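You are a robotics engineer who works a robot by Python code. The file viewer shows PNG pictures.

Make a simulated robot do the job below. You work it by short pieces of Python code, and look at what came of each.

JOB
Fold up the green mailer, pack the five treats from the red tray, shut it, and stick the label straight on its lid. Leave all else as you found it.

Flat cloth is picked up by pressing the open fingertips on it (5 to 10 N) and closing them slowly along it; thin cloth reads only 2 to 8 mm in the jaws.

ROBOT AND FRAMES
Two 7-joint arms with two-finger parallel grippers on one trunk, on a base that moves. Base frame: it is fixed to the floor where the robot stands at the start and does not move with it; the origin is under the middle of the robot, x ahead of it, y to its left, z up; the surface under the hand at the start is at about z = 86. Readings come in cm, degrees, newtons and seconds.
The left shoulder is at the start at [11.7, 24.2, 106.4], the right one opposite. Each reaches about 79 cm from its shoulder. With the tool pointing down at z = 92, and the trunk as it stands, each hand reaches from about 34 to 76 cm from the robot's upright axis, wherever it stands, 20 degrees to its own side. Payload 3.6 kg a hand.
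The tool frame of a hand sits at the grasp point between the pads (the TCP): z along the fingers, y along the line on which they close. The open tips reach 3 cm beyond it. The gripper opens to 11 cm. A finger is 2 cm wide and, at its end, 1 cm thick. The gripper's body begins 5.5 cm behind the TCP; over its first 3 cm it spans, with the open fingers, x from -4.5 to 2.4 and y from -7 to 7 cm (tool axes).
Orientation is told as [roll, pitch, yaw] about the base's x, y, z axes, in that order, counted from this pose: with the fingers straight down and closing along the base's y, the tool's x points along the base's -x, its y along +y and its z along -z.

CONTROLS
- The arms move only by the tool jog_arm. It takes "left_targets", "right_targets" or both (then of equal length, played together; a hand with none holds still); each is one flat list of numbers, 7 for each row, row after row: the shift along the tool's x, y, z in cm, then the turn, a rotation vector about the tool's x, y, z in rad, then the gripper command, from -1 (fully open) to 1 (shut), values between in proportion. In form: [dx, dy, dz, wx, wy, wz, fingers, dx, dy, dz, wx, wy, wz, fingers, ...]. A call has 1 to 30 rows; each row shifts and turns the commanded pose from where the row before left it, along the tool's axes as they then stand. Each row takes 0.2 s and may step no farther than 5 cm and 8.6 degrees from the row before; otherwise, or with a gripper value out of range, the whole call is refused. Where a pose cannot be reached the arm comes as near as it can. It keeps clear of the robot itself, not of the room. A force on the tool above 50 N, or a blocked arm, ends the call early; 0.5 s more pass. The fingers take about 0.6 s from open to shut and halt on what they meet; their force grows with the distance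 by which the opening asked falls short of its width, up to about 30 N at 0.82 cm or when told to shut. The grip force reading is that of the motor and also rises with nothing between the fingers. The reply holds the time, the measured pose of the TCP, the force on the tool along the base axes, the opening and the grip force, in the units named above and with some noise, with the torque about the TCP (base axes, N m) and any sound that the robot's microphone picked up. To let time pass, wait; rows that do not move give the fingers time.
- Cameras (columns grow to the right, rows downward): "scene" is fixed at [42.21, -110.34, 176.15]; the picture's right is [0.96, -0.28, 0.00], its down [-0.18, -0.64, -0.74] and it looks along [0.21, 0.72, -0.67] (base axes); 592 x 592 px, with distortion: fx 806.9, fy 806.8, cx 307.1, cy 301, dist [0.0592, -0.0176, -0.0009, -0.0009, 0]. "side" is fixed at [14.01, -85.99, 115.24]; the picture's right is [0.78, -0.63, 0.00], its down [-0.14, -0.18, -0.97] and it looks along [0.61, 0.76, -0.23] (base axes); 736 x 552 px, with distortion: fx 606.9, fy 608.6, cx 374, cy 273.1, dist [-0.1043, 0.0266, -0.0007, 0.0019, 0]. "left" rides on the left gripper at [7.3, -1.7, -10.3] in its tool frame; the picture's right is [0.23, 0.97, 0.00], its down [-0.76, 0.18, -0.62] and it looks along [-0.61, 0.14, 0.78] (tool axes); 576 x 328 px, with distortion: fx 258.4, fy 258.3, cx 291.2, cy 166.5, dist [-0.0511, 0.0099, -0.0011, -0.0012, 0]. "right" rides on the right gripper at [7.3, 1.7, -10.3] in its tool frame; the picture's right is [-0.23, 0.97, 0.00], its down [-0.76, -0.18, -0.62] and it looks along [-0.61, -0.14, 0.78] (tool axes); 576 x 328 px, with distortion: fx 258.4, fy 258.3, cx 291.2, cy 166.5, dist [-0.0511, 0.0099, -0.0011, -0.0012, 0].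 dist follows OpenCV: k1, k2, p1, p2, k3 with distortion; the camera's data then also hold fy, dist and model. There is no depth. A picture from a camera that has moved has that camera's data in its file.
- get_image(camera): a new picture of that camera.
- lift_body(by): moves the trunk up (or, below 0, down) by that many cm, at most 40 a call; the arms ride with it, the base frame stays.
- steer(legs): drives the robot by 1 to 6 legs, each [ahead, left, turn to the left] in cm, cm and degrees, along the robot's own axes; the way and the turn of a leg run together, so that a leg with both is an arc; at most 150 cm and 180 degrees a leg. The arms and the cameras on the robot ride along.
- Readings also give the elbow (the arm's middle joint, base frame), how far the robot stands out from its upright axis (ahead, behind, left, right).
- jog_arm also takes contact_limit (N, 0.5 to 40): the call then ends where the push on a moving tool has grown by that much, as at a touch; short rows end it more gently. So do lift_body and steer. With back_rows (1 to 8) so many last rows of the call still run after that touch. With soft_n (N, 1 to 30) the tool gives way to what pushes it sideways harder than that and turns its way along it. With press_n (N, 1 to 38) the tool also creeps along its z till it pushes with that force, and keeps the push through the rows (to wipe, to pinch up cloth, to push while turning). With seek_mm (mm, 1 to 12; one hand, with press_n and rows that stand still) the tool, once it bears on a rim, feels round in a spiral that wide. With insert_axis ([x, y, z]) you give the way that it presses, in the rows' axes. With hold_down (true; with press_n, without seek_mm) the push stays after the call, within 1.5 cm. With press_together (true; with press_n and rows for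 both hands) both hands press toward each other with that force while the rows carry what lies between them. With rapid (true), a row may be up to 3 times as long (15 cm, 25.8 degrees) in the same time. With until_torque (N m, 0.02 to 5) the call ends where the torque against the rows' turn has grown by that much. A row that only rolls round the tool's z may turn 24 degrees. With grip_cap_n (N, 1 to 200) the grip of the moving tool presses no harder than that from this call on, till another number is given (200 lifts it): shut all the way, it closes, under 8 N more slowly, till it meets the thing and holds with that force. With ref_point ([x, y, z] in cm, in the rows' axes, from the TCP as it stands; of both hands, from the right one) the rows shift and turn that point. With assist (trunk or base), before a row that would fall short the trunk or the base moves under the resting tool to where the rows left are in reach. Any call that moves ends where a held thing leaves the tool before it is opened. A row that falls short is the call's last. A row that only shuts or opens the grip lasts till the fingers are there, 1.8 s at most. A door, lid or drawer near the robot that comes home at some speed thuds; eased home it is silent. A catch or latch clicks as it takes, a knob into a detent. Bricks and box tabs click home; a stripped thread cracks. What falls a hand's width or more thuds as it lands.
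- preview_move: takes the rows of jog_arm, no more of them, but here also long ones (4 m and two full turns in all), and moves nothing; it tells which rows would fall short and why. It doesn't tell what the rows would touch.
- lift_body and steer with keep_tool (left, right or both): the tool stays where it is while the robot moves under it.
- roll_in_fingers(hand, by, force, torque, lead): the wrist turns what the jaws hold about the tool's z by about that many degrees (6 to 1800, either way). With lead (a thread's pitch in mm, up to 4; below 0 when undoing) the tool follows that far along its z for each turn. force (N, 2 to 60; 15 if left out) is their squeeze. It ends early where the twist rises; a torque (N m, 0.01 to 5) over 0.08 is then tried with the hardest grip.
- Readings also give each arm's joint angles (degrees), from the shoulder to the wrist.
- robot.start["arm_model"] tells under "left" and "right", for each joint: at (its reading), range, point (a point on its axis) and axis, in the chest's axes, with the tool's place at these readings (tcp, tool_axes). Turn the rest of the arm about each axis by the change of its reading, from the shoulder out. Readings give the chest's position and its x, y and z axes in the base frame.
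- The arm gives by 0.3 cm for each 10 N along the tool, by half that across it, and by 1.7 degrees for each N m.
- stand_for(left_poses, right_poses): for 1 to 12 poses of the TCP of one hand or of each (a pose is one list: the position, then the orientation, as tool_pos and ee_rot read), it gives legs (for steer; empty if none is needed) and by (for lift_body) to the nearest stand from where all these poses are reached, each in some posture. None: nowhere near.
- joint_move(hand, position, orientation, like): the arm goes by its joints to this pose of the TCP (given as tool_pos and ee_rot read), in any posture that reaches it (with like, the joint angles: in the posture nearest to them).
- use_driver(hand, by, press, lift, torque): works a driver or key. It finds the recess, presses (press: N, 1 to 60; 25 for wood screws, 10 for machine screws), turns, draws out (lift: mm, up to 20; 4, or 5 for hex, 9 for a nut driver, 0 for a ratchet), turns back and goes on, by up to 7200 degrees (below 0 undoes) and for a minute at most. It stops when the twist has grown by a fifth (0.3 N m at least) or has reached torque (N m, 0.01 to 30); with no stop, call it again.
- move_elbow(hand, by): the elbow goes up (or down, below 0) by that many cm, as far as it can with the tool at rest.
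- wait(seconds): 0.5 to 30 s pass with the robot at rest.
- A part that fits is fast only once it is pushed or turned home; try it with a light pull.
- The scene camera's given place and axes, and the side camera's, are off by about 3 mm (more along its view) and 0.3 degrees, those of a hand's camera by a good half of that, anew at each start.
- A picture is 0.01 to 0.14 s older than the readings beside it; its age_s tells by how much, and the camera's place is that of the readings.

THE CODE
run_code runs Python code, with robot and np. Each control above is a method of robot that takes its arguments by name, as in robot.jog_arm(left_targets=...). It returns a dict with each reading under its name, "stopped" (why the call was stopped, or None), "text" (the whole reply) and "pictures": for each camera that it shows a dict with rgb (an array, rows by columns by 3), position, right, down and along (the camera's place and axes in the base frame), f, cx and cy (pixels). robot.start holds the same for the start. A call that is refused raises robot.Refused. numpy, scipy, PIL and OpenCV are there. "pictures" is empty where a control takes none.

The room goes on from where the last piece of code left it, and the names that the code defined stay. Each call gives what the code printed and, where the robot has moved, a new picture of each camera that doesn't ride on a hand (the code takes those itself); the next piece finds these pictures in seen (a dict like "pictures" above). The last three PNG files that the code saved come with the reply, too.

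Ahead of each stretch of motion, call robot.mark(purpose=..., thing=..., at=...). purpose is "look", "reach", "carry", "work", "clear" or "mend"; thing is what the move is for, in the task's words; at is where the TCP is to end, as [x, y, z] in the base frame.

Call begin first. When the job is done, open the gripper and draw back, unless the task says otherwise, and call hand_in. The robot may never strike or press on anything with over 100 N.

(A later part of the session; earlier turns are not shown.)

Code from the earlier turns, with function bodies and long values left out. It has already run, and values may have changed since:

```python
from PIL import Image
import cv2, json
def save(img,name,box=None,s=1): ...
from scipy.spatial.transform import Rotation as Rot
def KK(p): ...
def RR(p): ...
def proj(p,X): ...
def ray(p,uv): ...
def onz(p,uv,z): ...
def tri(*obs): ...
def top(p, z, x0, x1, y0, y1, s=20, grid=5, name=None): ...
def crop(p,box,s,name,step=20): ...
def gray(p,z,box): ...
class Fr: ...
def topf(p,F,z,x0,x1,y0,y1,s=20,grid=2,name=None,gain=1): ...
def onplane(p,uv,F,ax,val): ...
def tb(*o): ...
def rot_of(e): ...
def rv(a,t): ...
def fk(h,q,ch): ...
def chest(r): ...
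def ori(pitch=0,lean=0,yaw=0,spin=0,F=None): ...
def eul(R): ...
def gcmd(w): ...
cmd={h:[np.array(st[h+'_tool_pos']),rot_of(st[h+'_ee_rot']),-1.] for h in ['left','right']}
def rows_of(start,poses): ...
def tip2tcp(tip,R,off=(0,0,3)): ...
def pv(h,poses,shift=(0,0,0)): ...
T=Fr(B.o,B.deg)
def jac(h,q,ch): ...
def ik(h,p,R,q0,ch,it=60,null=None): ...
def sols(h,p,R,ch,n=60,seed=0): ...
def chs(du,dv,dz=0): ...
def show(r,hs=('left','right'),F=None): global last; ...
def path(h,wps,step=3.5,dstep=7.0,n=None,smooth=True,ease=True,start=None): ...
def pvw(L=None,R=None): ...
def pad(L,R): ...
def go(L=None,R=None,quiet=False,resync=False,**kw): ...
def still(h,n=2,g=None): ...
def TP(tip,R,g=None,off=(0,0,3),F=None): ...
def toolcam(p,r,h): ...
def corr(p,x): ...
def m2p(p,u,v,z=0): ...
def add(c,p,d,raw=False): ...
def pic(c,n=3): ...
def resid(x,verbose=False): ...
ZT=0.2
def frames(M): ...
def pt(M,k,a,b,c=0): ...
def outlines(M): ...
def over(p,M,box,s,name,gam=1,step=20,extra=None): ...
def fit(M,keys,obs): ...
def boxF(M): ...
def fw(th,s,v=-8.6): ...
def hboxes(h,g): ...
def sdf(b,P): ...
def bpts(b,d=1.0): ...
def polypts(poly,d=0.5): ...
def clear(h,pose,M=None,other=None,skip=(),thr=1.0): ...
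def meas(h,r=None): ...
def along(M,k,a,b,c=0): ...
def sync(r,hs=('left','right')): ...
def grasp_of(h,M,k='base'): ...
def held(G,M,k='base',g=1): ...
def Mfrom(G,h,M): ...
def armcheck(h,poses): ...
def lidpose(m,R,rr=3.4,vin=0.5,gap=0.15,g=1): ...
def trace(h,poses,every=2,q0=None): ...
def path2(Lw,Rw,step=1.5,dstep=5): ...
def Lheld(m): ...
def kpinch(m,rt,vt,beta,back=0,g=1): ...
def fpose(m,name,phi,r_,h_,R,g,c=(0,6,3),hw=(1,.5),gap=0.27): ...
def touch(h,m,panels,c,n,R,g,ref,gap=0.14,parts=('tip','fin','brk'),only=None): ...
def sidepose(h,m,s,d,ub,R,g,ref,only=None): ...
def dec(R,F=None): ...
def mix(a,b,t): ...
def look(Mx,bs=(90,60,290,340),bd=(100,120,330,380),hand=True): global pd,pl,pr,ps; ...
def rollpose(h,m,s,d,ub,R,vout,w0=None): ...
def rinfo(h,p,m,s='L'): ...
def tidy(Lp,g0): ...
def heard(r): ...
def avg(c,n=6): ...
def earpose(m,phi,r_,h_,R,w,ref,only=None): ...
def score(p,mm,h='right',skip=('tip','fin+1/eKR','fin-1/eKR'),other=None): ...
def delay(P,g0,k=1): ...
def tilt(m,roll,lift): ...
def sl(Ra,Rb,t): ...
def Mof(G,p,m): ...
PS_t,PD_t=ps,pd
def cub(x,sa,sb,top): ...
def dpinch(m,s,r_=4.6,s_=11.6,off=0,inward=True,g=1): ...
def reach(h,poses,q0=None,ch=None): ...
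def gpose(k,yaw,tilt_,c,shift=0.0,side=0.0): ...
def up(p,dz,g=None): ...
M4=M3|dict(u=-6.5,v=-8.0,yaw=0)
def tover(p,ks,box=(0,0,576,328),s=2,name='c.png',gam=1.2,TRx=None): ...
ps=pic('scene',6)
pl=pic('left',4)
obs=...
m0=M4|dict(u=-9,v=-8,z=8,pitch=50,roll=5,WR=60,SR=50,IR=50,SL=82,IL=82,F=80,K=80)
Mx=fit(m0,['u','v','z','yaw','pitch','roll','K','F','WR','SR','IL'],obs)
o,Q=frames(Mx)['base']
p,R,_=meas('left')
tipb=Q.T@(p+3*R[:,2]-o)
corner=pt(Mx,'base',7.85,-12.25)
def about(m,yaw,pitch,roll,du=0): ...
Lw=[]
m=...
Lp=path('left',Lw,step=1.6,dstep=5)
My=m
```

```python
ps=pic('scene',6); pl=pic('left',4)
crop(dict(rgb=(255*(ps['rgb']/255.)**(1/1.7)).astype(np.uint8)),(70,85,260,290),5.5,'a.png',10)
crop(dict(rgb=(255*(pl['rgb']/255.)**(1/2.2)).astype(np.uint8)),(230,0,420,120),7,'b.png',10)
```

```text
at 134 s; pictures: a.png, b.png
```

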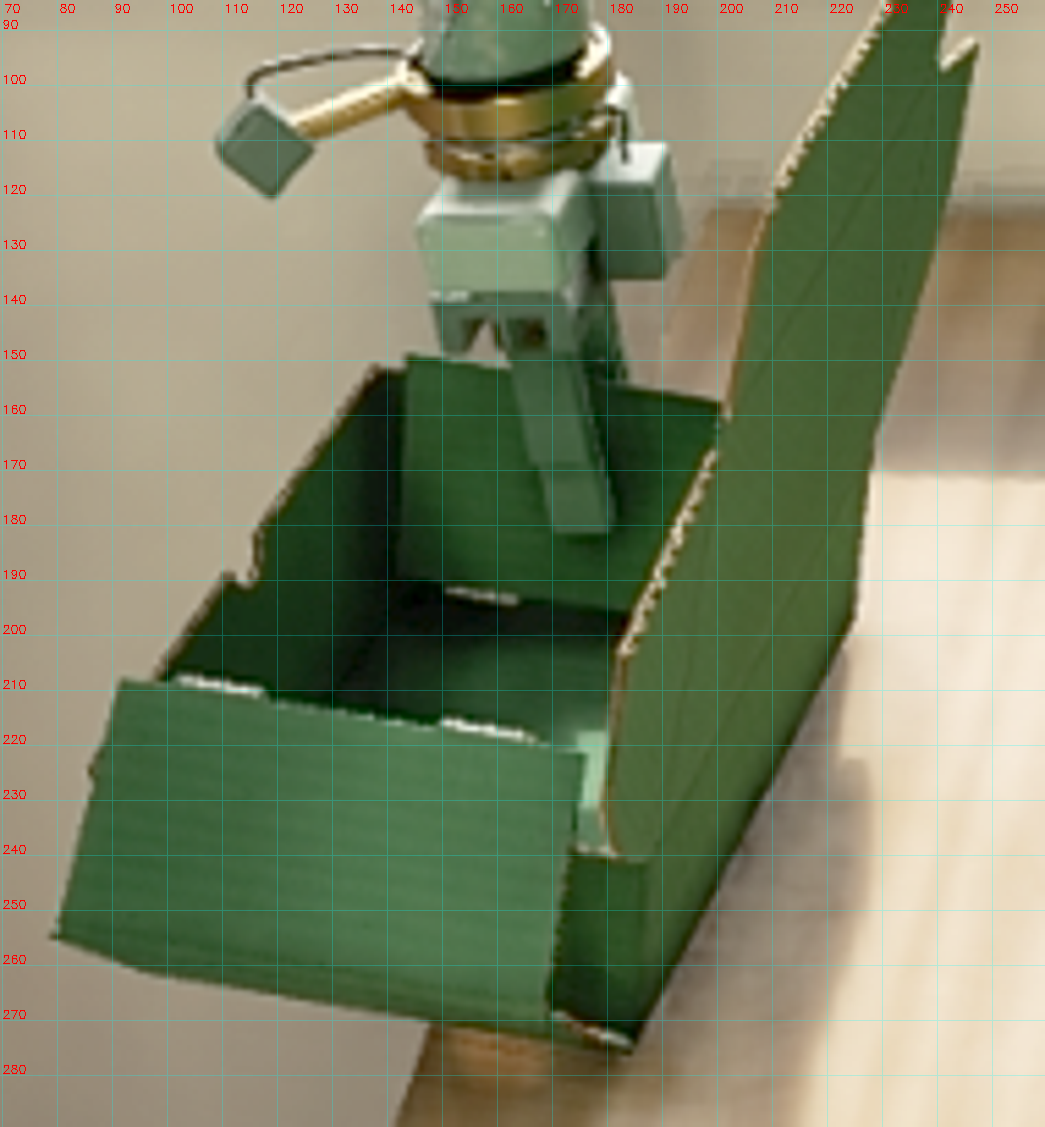

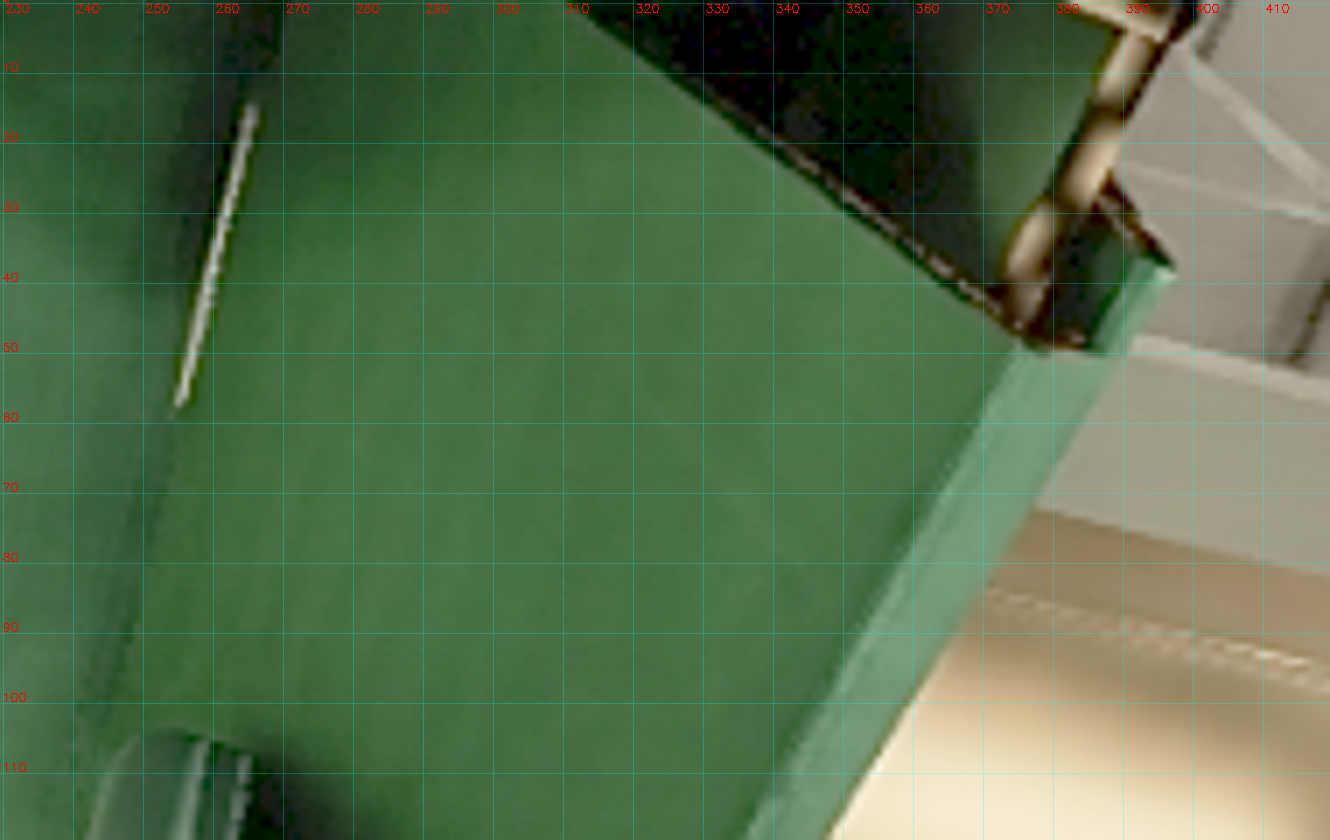

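```python
obs=[(ps,'F',7.8,-12.05,(138,151.3)),(ps,'WL',7.95,7.85,(143.5,149)),(ps,'IL',7.45,7.3,(142,190)),(ps,'base',7.85,-12.25,(184.5,276)),(ps,'base',7.85,12.25,(225,197)),(ps,'K',7.9,-12.05,(187.5,241)),
(ps,'IR',7.45,-7.3,(91.5,208)),(ps,'IR',7.45,7.3,(176,222)),(ps,'WR',7.95,-7.85,(78.5,255)),(ps,'WR',7.95,7.85,(170,269.5)),(ps,'dL',7.1,-12.2,(247.5,91.5)),(ps,'lid',15.35,11.15,(241,97)),
(pl,'WL',7.95,7.85,(394,38)),(pl,'SL',0,7.6,(388,50)),(pl,'SL',.7,7.6,(376,49)),(pl,'IL',7.75,5.47,(265.5,15)),(pl,'IL',7.75,2.87,(255.3,57.5)),(pl,'F',7.8,-12.05,(396,3))]
Mz=fit(My|dict(yaw=-11,u=-16,pitch=4),['u','v','z','yaw','pitch','roll','K','F','WR','SR','WL','SL','IL'],obs)
for a in(-7.85,7.85):
    for b in(-12.25,12.25): print(a,b,T.l(pt(Mz,'base',a,b)).round(1))
o,Q=frames(Mz)['base']; p,R,_=meas('left'); print('L tip in box',Q.T@(p+3*R[:,2]-o), Q.T@R[:,2],Q.T@R[:,1])
over(ps,Mz,(70,85,260,290),4.5,'a.png',1.5); over(pl,Mz,(200,0,420,200),4.5,'b.png',2);
save(PD_t['rgb'],'c.png',(560,150,736,380),5)
```

```text
{'u': -17.02, 'v': -4.91, 'z': 0.02, 'yaw': -8.53, 'pitch': 1.93, 'roll': -0.09, 'K': 80.05, 'F': 82.8, 'WR': 46.81, 'SR': 42.83, 'WL': 87.95, 'SL': 52.94, 'IL': 97.65} res [ 1.  -0.6  1.2  0.2  0.4 -1.7 -0.9  0.1  0.1  0.1  0.9  0.1  0.1  0.1 -0.3  0.   0.9 -0.6 -0.   0.5  1.   0.5 -0.9 -2.  -1.2  4.2  0.5 -0.6  0.3 -0.8  0.6
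 -1.9 -0.6  1.2 -0.1 -0.1]
-7.85 -12.25 [-26.6 -15.9   0.5]
-7.85 12.25 [-23.    8.4   0.5]
7.85 -12.25 [-11.1 -18.2  -0. ]
7.85 12.25 [-7.4  6.  -0.1]
L tip in box [-0.98 10.99  4.49] [ 0.13 -0.04 -0.99] [-0.1   0.99 -0.05]
at 134 s; pictures: a.png, b.png, c.png
```

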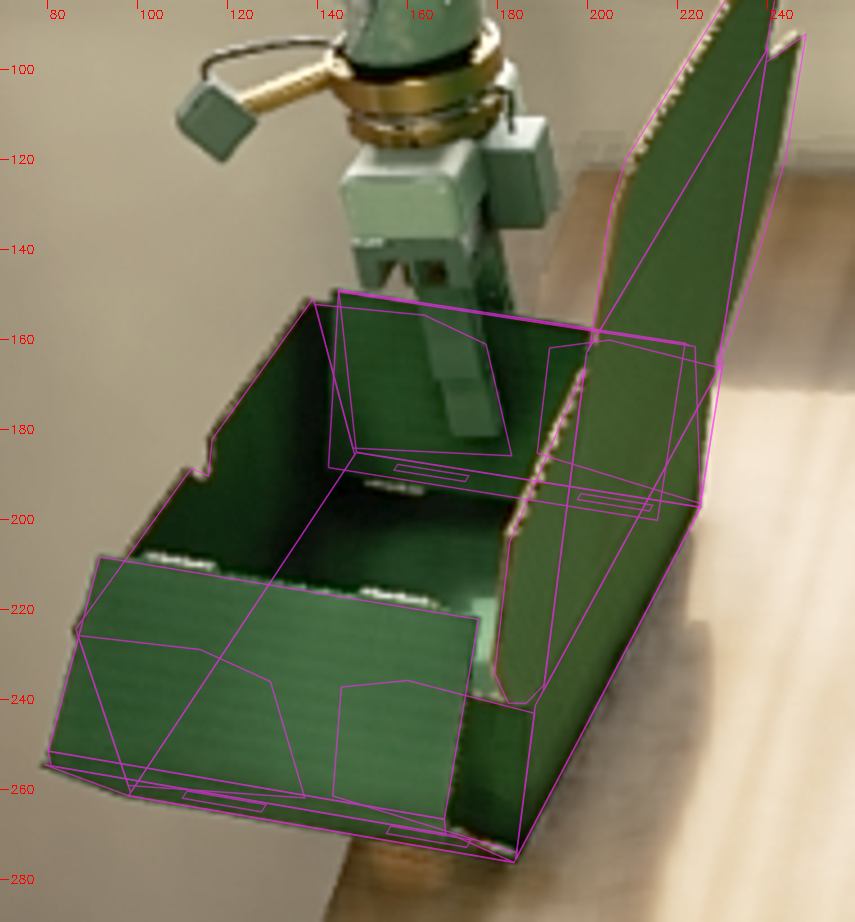

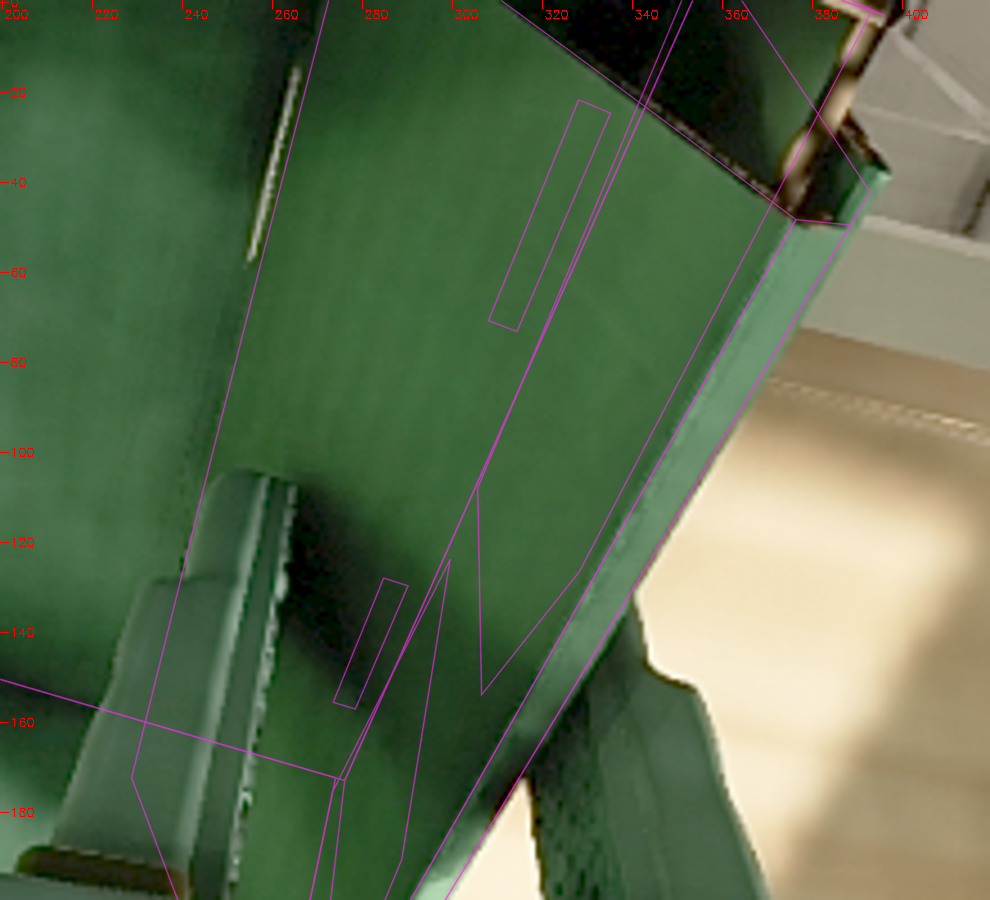

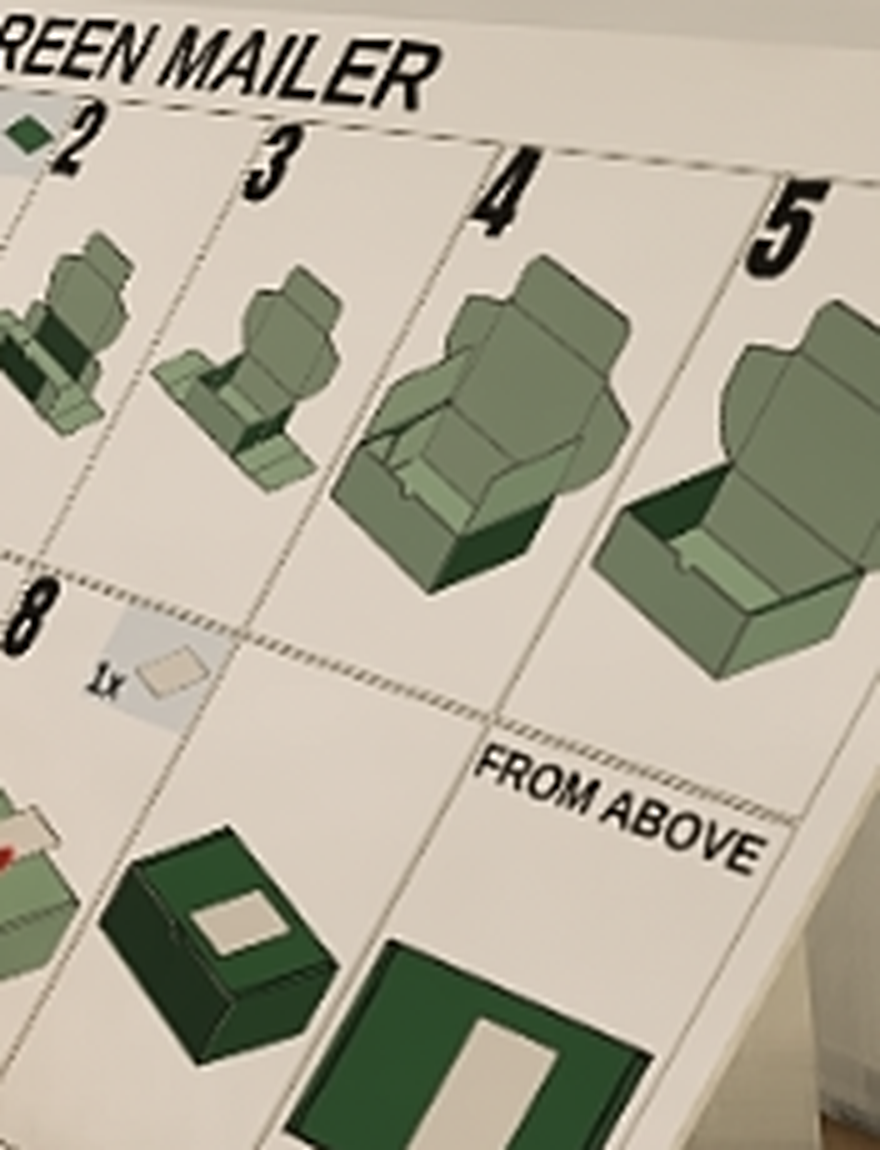

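```python
l0=cmd['left']; Bz=boxF(Mz)
Ra=ori(5,0,-3,F=T); tipa=Bz.w([-1.0,11.9,3.95]); pa=(tipa-3*Ra[:,2],Ra,1)
Lp=[(l0[0]*0.5+pa[0]*0.5,Ra,gcmd(2.4)),(pa[0],Ra,gcmd(1.5)),pa]
robot.mark(purpose='mend',thing='left side wall of the green mailer',at=list(map(float,pa[0])))
r=go(Lp+[pa,pa],None,grip_cap_n=20)
M5=Mz|dict(u=-4.0,v=-6.2,z=0,yaw=0,pitch=0,roll=0,WL=90,SL=80,IL=100,K=82,F=83); B=B5=boxF(M5)
pb=TP((-1.0,11.92,3.85),ori(5,0,0),1)
mid=(pa[0]*0.5+pb[0]*0.5+np.array([0,0,0.5]),sl(Ra,pb[1],.5),1)
Lp=path('left',[mid,pb],step=2.2)
robot.mark(purpose='mend',thing='green mailer',at=list(map(float,pb[0])))
r=go(Lp,None)
look(M5,bs=(140,50,340,330),bd=(170,100,400,380))
crop(dict(rgb=(255*(pl['rgb']/255.)**(1/2.2)).astype(np.uint8)),(250,0,400,120),8,'b.png',10)
```

```text
t 135.4 stopped: None
  left tcp [-10.13  14.94   7.27] tip [-9.87 14.91  4.28] err [-0.13 -0.09  0.33] 0.6deg F [-0.91  1.9   4.6 ] M [-0.17  0.05 -0.08] open 1.69 13.8 elb [-43.  22.  23.] q [ 116.   63.  -91.  118.  131. -110.   68.]
  | left joints allow a turn about the tool's z of: [270.0, -110.0]
  | stops so far: 1
t 137.1 stopped: None
  left tcp [-1.28 11.73  7.04] tip [-1.03 11.72  4.05] err [-0.02 -0.19  0.2 ] 0.4deg F [-1.73  0.64  5.9 ] M [ 0.05  0.17 -0.04] open 0.86 15.8 elb [-33.  18.  24.] q [ 113.   43.  -91.   93.  129. -109.   65.]
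  | left joints allow a turn about the tool's z of: [270.0, -130.0]
  | stops so far: 1
at 137 s; pictures: scene, side, a.png, c.png, b.png
```

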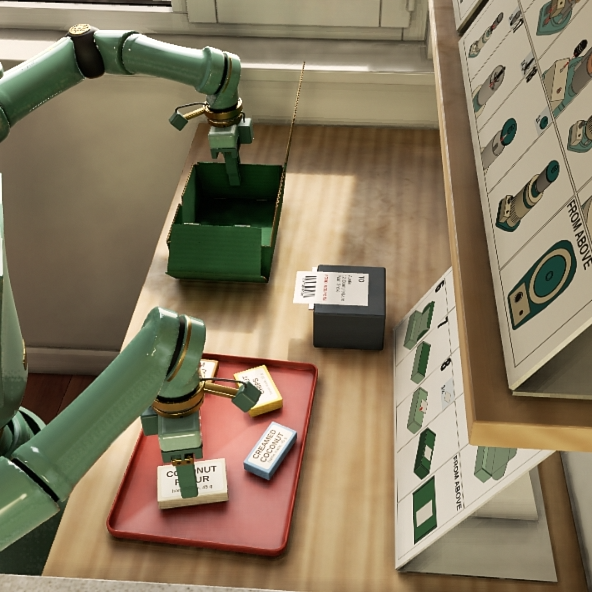

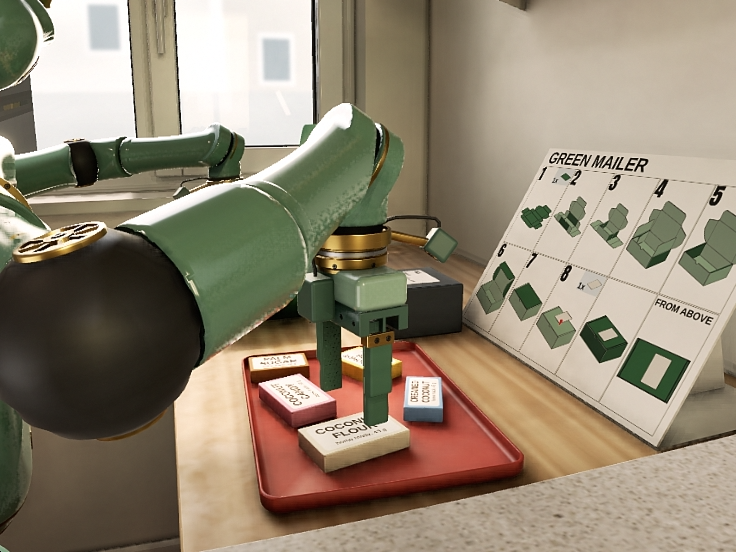

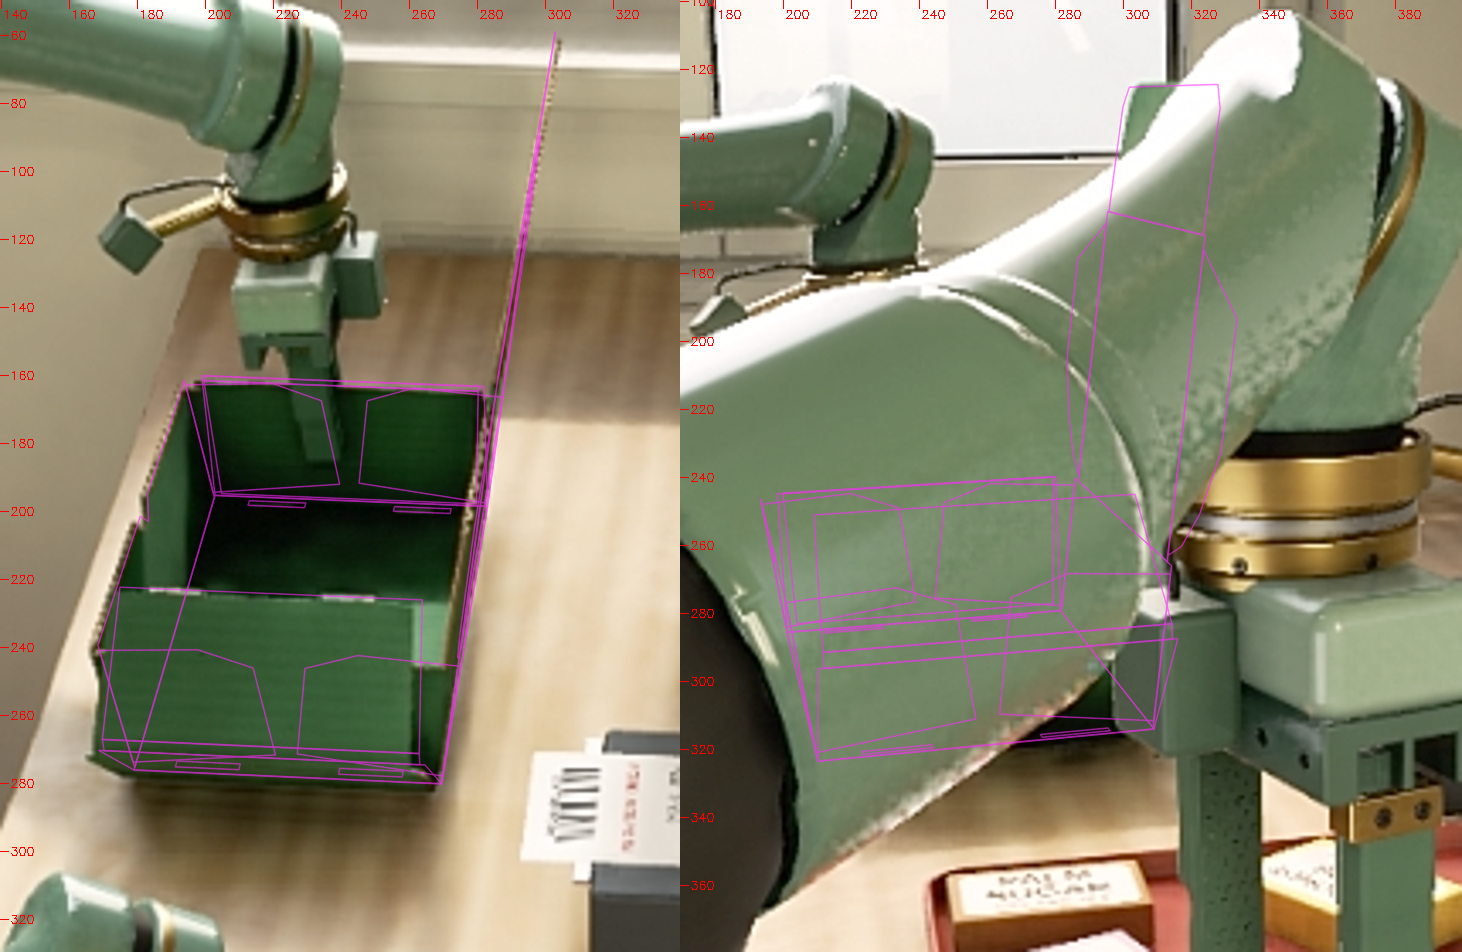

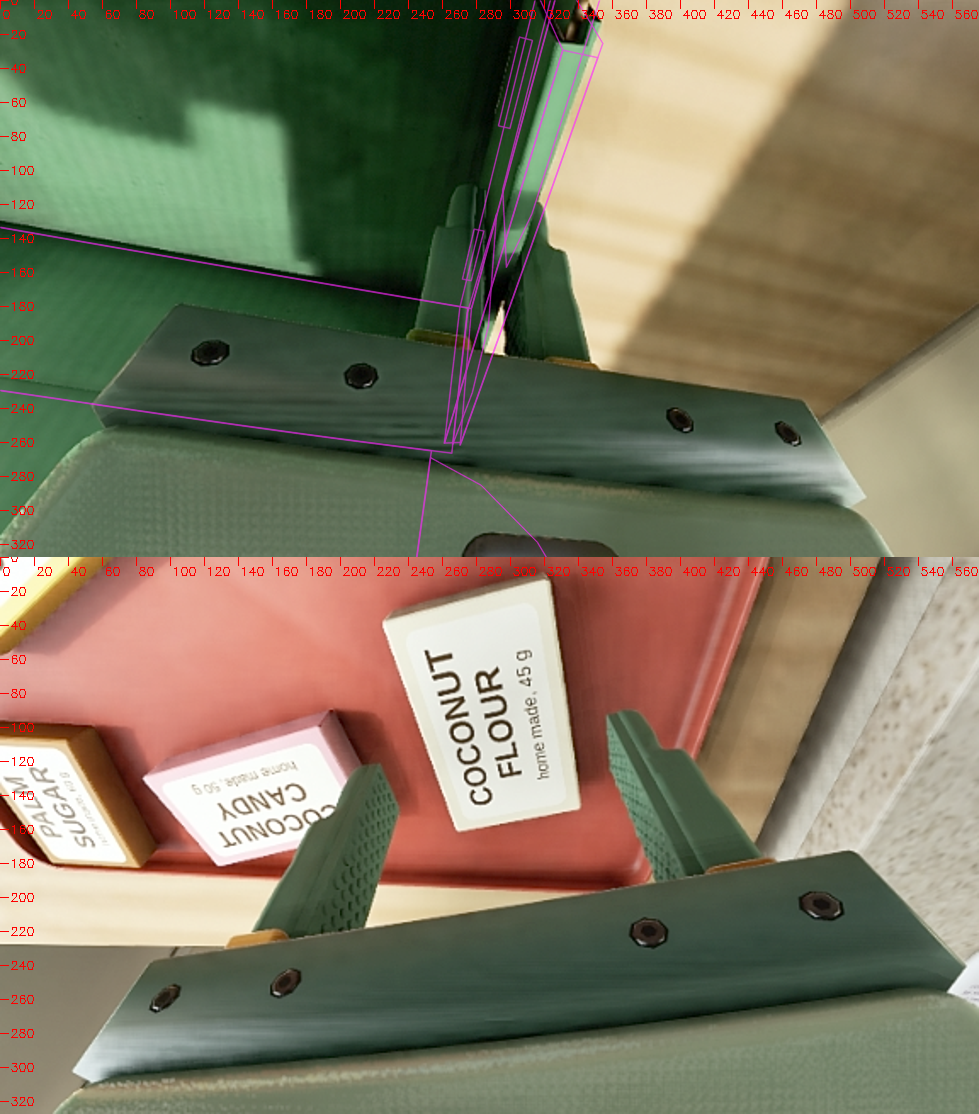

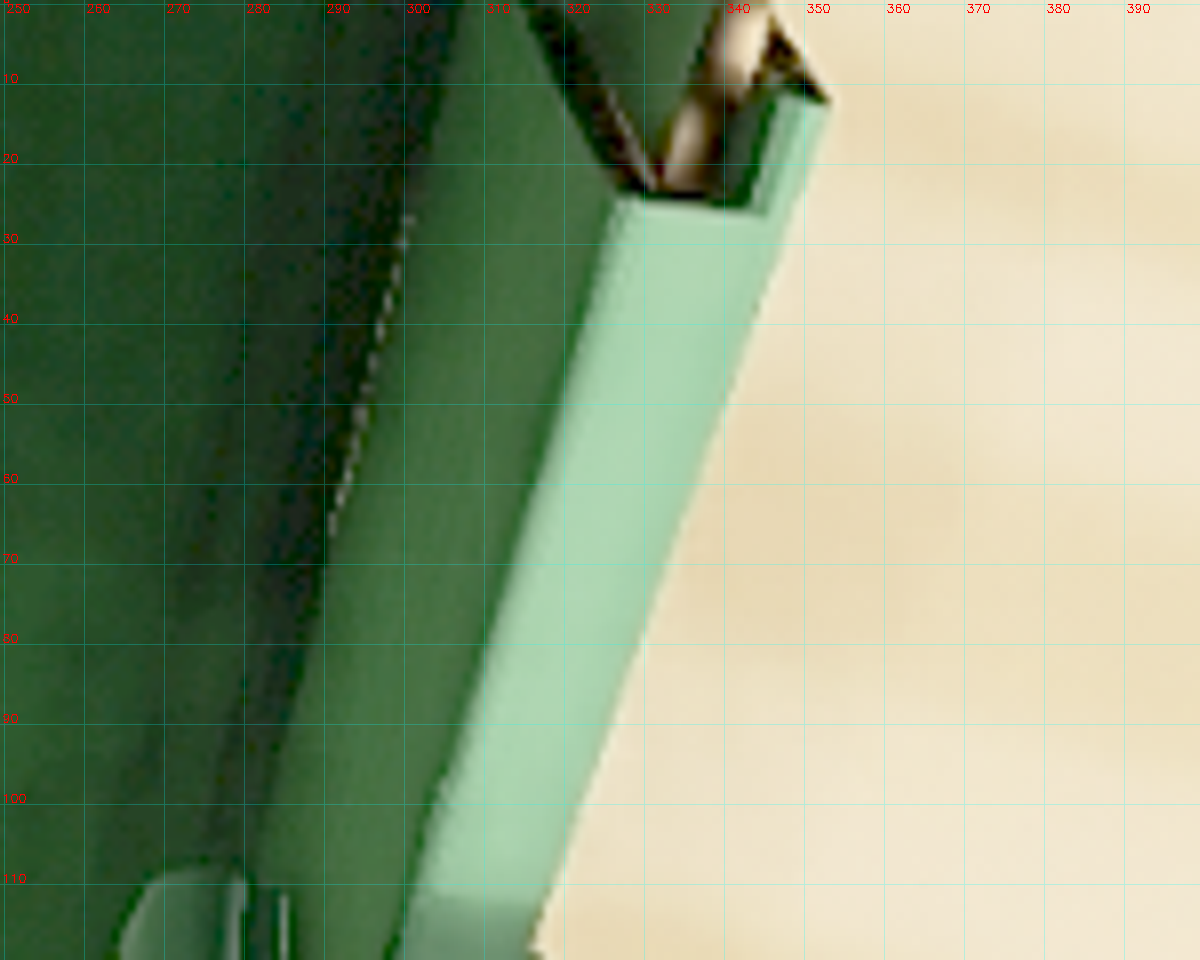

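```python
def favg(c,n):
    A=[]
    for i in range(n):
        r=robot.get_image(camera=c); heard(r); A.append(r['pictures'][c]['rgb'].astype(np.float32))
    return np.mean(A,0)
def zoom(A,box,s,name,gain=3.0,gam=1.6):
    a=A[box[1]:box[3],box[0]:box[2]]; a=cv2.resize(a,None,fx=s,fy=s,interpolation=cv2.INTER_CUBIC)
    a=(255*np.clip(a*gain/255,0,1)**(1/gam)).astype(np.uint8)
    for x in range(int(np.ceil(box[0]/10)*10),box[2],10): cv2.putText(a,str(x),(int((x-box[0]+.5)*s),12),0,.4,(255,0,0),1)
    for y in range(int(np.ceil(box[1]/10)*10),box[3],10): cv2.putText(a,str(y),(0,int((y-box[1]+.5)*s)),0,.4,(255,0,0),1)
    if name: Image.fromarray(a).save(name)
    return a
As=favg('scene',30); Al=favg('left',20)
zoom(As,(195,180,290,215),14,'a.png'); zoom(Al,(265,0,335,100),11,'b.png');
```

```text
at 137 s; pictures: a.png, b.png
```

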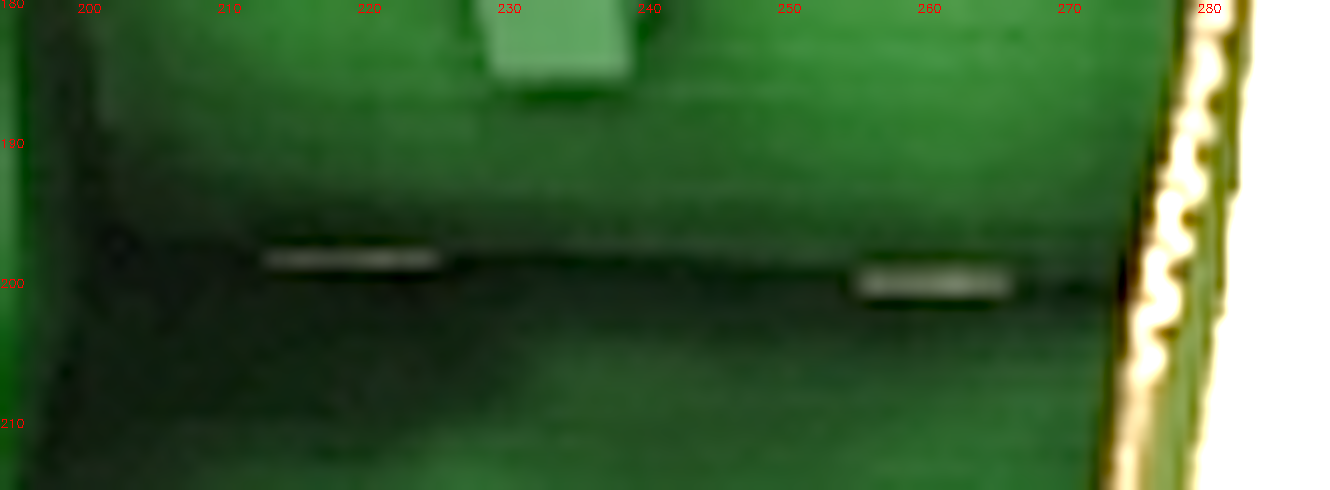

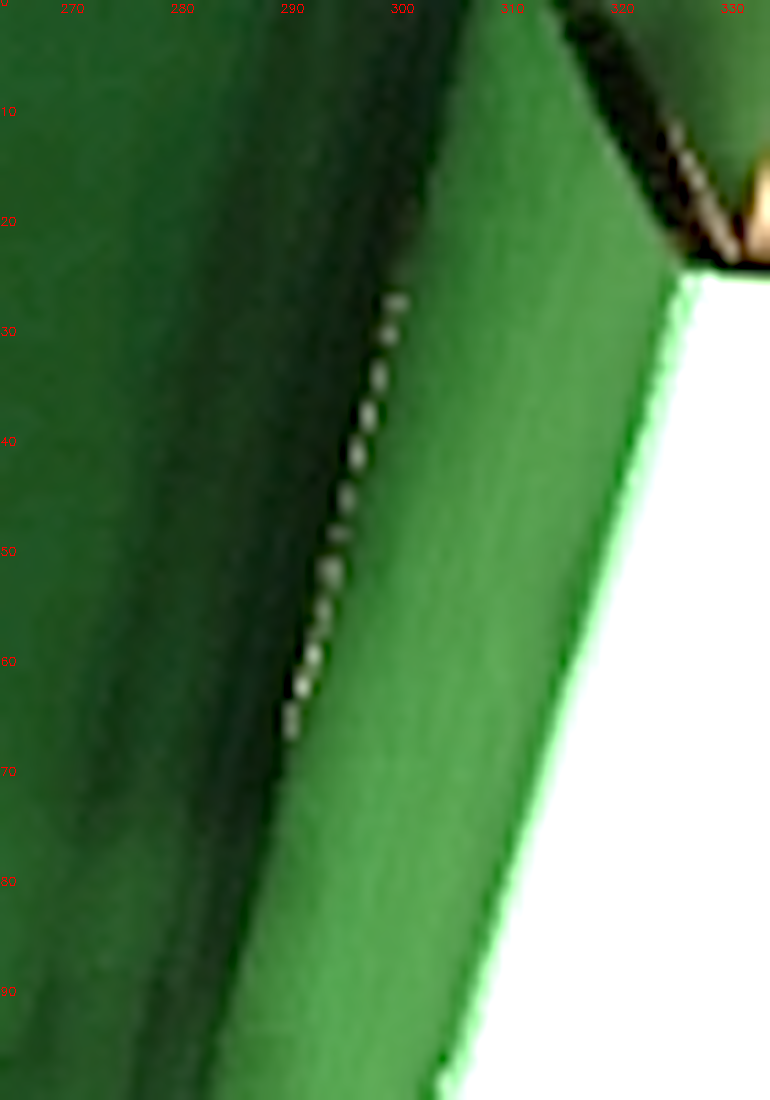

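```python
l0=cmd['left']
Lp=[(l0[0]-np.array([0,0,d]),l0[1],1) for d in (0.4,0.8,1.2,1.6,2.0,2.4)]
robot.mark(purpose='work',thing='left tabs of the green mailer',at=list(map(float,Lp[-1][0])))
r=go(Lp,None)
As=favg('scene',12); Al=favg('left',8)
zoom(As,(195,155,290,215),12,'a.png'); zoom(Al,(265,0,375,100),9,'b.png',2);
```

```text
t 138.8 stopped: None
  left tcp [-1.18 11.73  5.24] tip [-0.91 11.74  2.25] err [ 0.08 -0.19  0.8 ] 0.4deg F [-0.54  3.21 16.9 ] M [-0.01  0.14 -0.02] open 0.89 16.7 elb [-33.  17.  23.] q [ 111.   43.  -91.   93.  125. -107.   64.]
  | left joints allow a turn about the tool's z of: [260.0, -130.0]
  | stops so far: 1
at 139 s; pictures: scene, side, a.png, b.png
```

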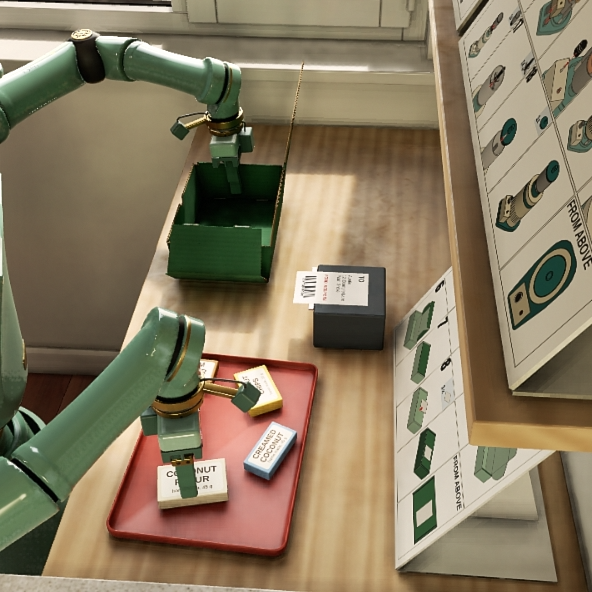

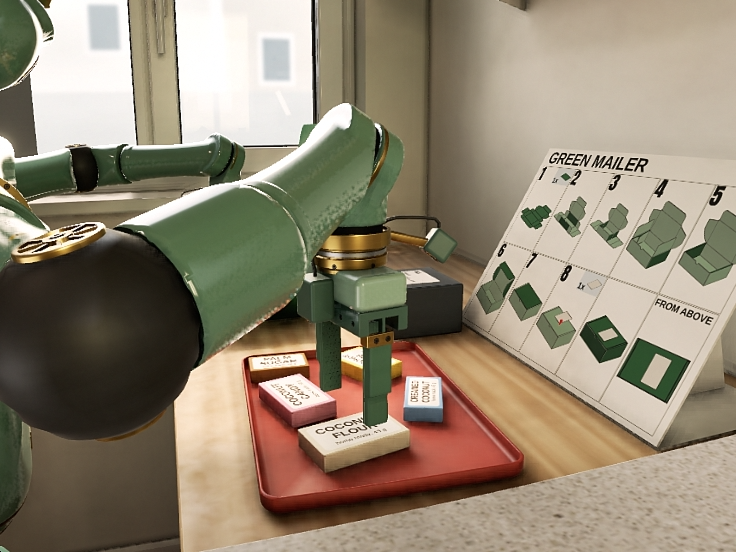

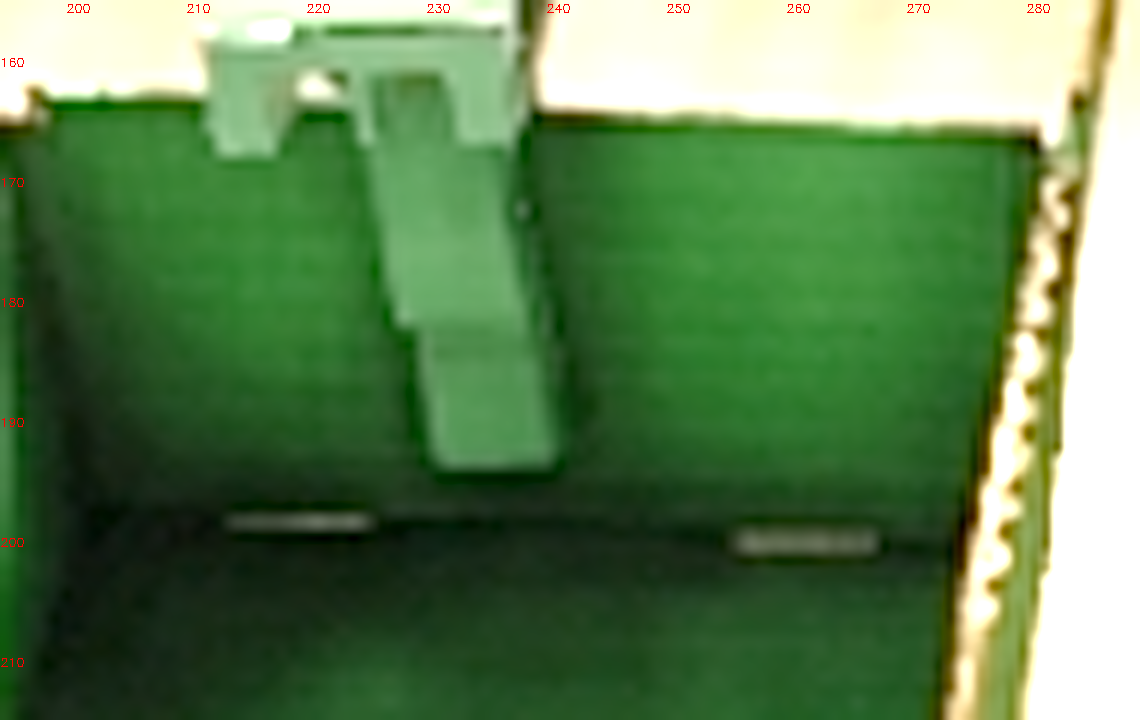

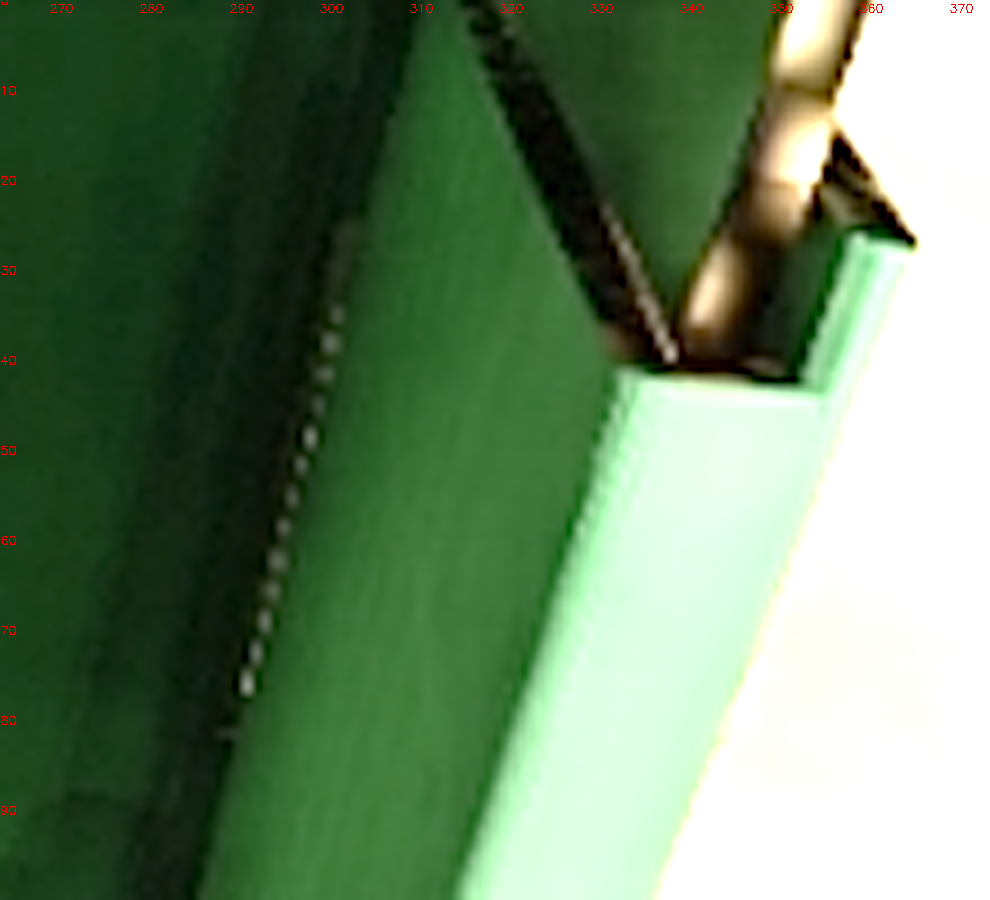

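```python
Al=favg('left',25); pl=pic('left',1)
zoom(Al,(255,95,355,225),8,'a.png',2.2,1.9)
p,R,_=meas('left'); print('hand axes in box',dec(R))
for nm,uv in [('W2 top inner',(332.5,41)),('spine/W1',(354.5,43.5)),('W1 front outer',(365,27)),('W1 front inner',(358,25.5)),('W2 a',(315,100)),('W1 a',(336,100))]:
    print(nm,[B.l(onz(pl,uv,86+z)).round(2) for z in (8.0,8.2)])
for uv in [(301,34),(290.7,77),(308,5),(285,100)]: print('foot',B.l(onz(pl,uv,86+0.5)).round(2))
print('cam',B.l(pl['position']).round(2),'tip',B.l(p+3*R[:,2]).round(2))
```

```text
hand axes in box ('x', array([-1.  ,  0.01, -0.09]), 'y', array([0.01, 1.  , 0.  ]), 'z', array([ 0.09,  0.  , -1.  ]))
W2 top inner [array([-7.7 , 11.38,  7.9 ]), array([-7.75, 11.34,  8.1 ])]
spine/W1 [array([-7.77, 11.95,  7.9 ]), array([-7.82, 11.89,  8.1 ])]
W1 front outer [array([-8.2 , 12.05,  7.9 ]), array([-8.24, 11.99,  8.1 ])]
W1 front inner [array([-8.19, 11.87,  7.9 ]), array([-8.23, 11.82,  8.1 ])]
W2 a [array([-5.97, 11.41,  7.9 ]), array([-6.07, 11.37,  8.1 ])]
W1 a [array([-6.12, 12.02,  7.9 ]), array([-6.22, 11.96,  8.1 ])]
foot [-5.57 11.16  0.4 ]
foot [-3.14 11.15  0.4 ]
foot [-6.95 11.16  0.4 ]
foot [-1.6  11.13  0.4 ]
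cam [-9.62 10.   14.85] tip [-0.91 11.74  2.25]
at 139 s; pictures: a.png
```

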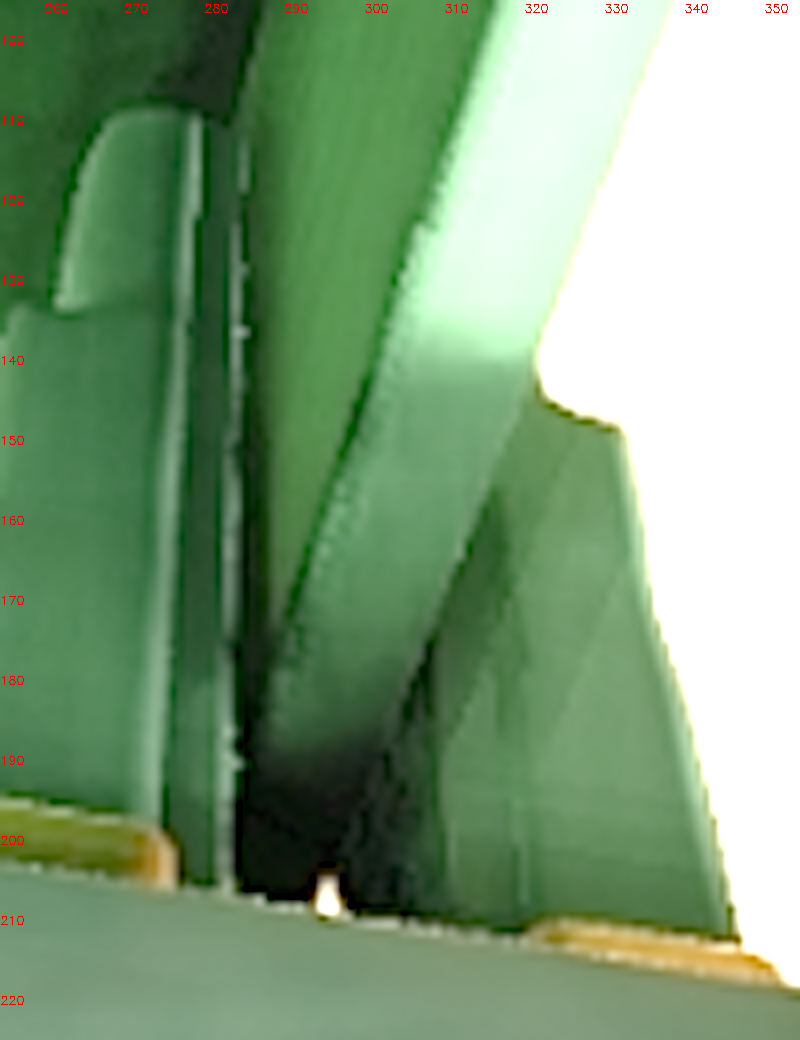

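```python
p,R,_=meas('left'); tip0=B.l(p+3*R[:,2]); gl=gcmd(1.2)
tv=tip0[1]+0.19-0.12
W=[TP((tip0[0],tv,2.2),ori(5,0,0),gl)]
Lp=[(W[0][0],W[0][1],1),W[0]]+path('left',[TP((-0.7,tv,2.0),ori(15,0,0),gl),TP((-0.5,tv,1.75),ori(24,0,0),gl)],start=W[0],n=3,ease=False)
Lp+=[TP((-0.5,tv,z),ori(24,0,0),gl) for z in (1.3,0.9,0.5)]
robot.mark(purpose='work',thing='left tabs of the green mailer',at=list(map(float,Lp[-1][0])))
r=go(Lp,None,grip_cap_n=200)
As=favg('scene',12); Al=favg('left',8)
zoom(As,(180,135,290,215),10,'a.png',2); zoom(Al,(200,0,400,220),4.5,'b.png',1.5);
```

```text
t 140.7 stopped: None
  left tcp [-1.79 11.68  4.01] tip [-0.58 11.69  1.27] err [-0.07 -0.13  0.77] 0.3deg F [ 1.91  1.77 16.5 ] M [0.03 0.51 0.07] open 1.26 3.3 elb [-38.  20.  20.] q [103.  54. -85. 110. 101. -89.  64.]
  | left joints allow a turn about the tool's z of: [230.0, -110.0]
  | stops so far: 1
at 141 s; pictures: scene, side, a.png, b.png
```

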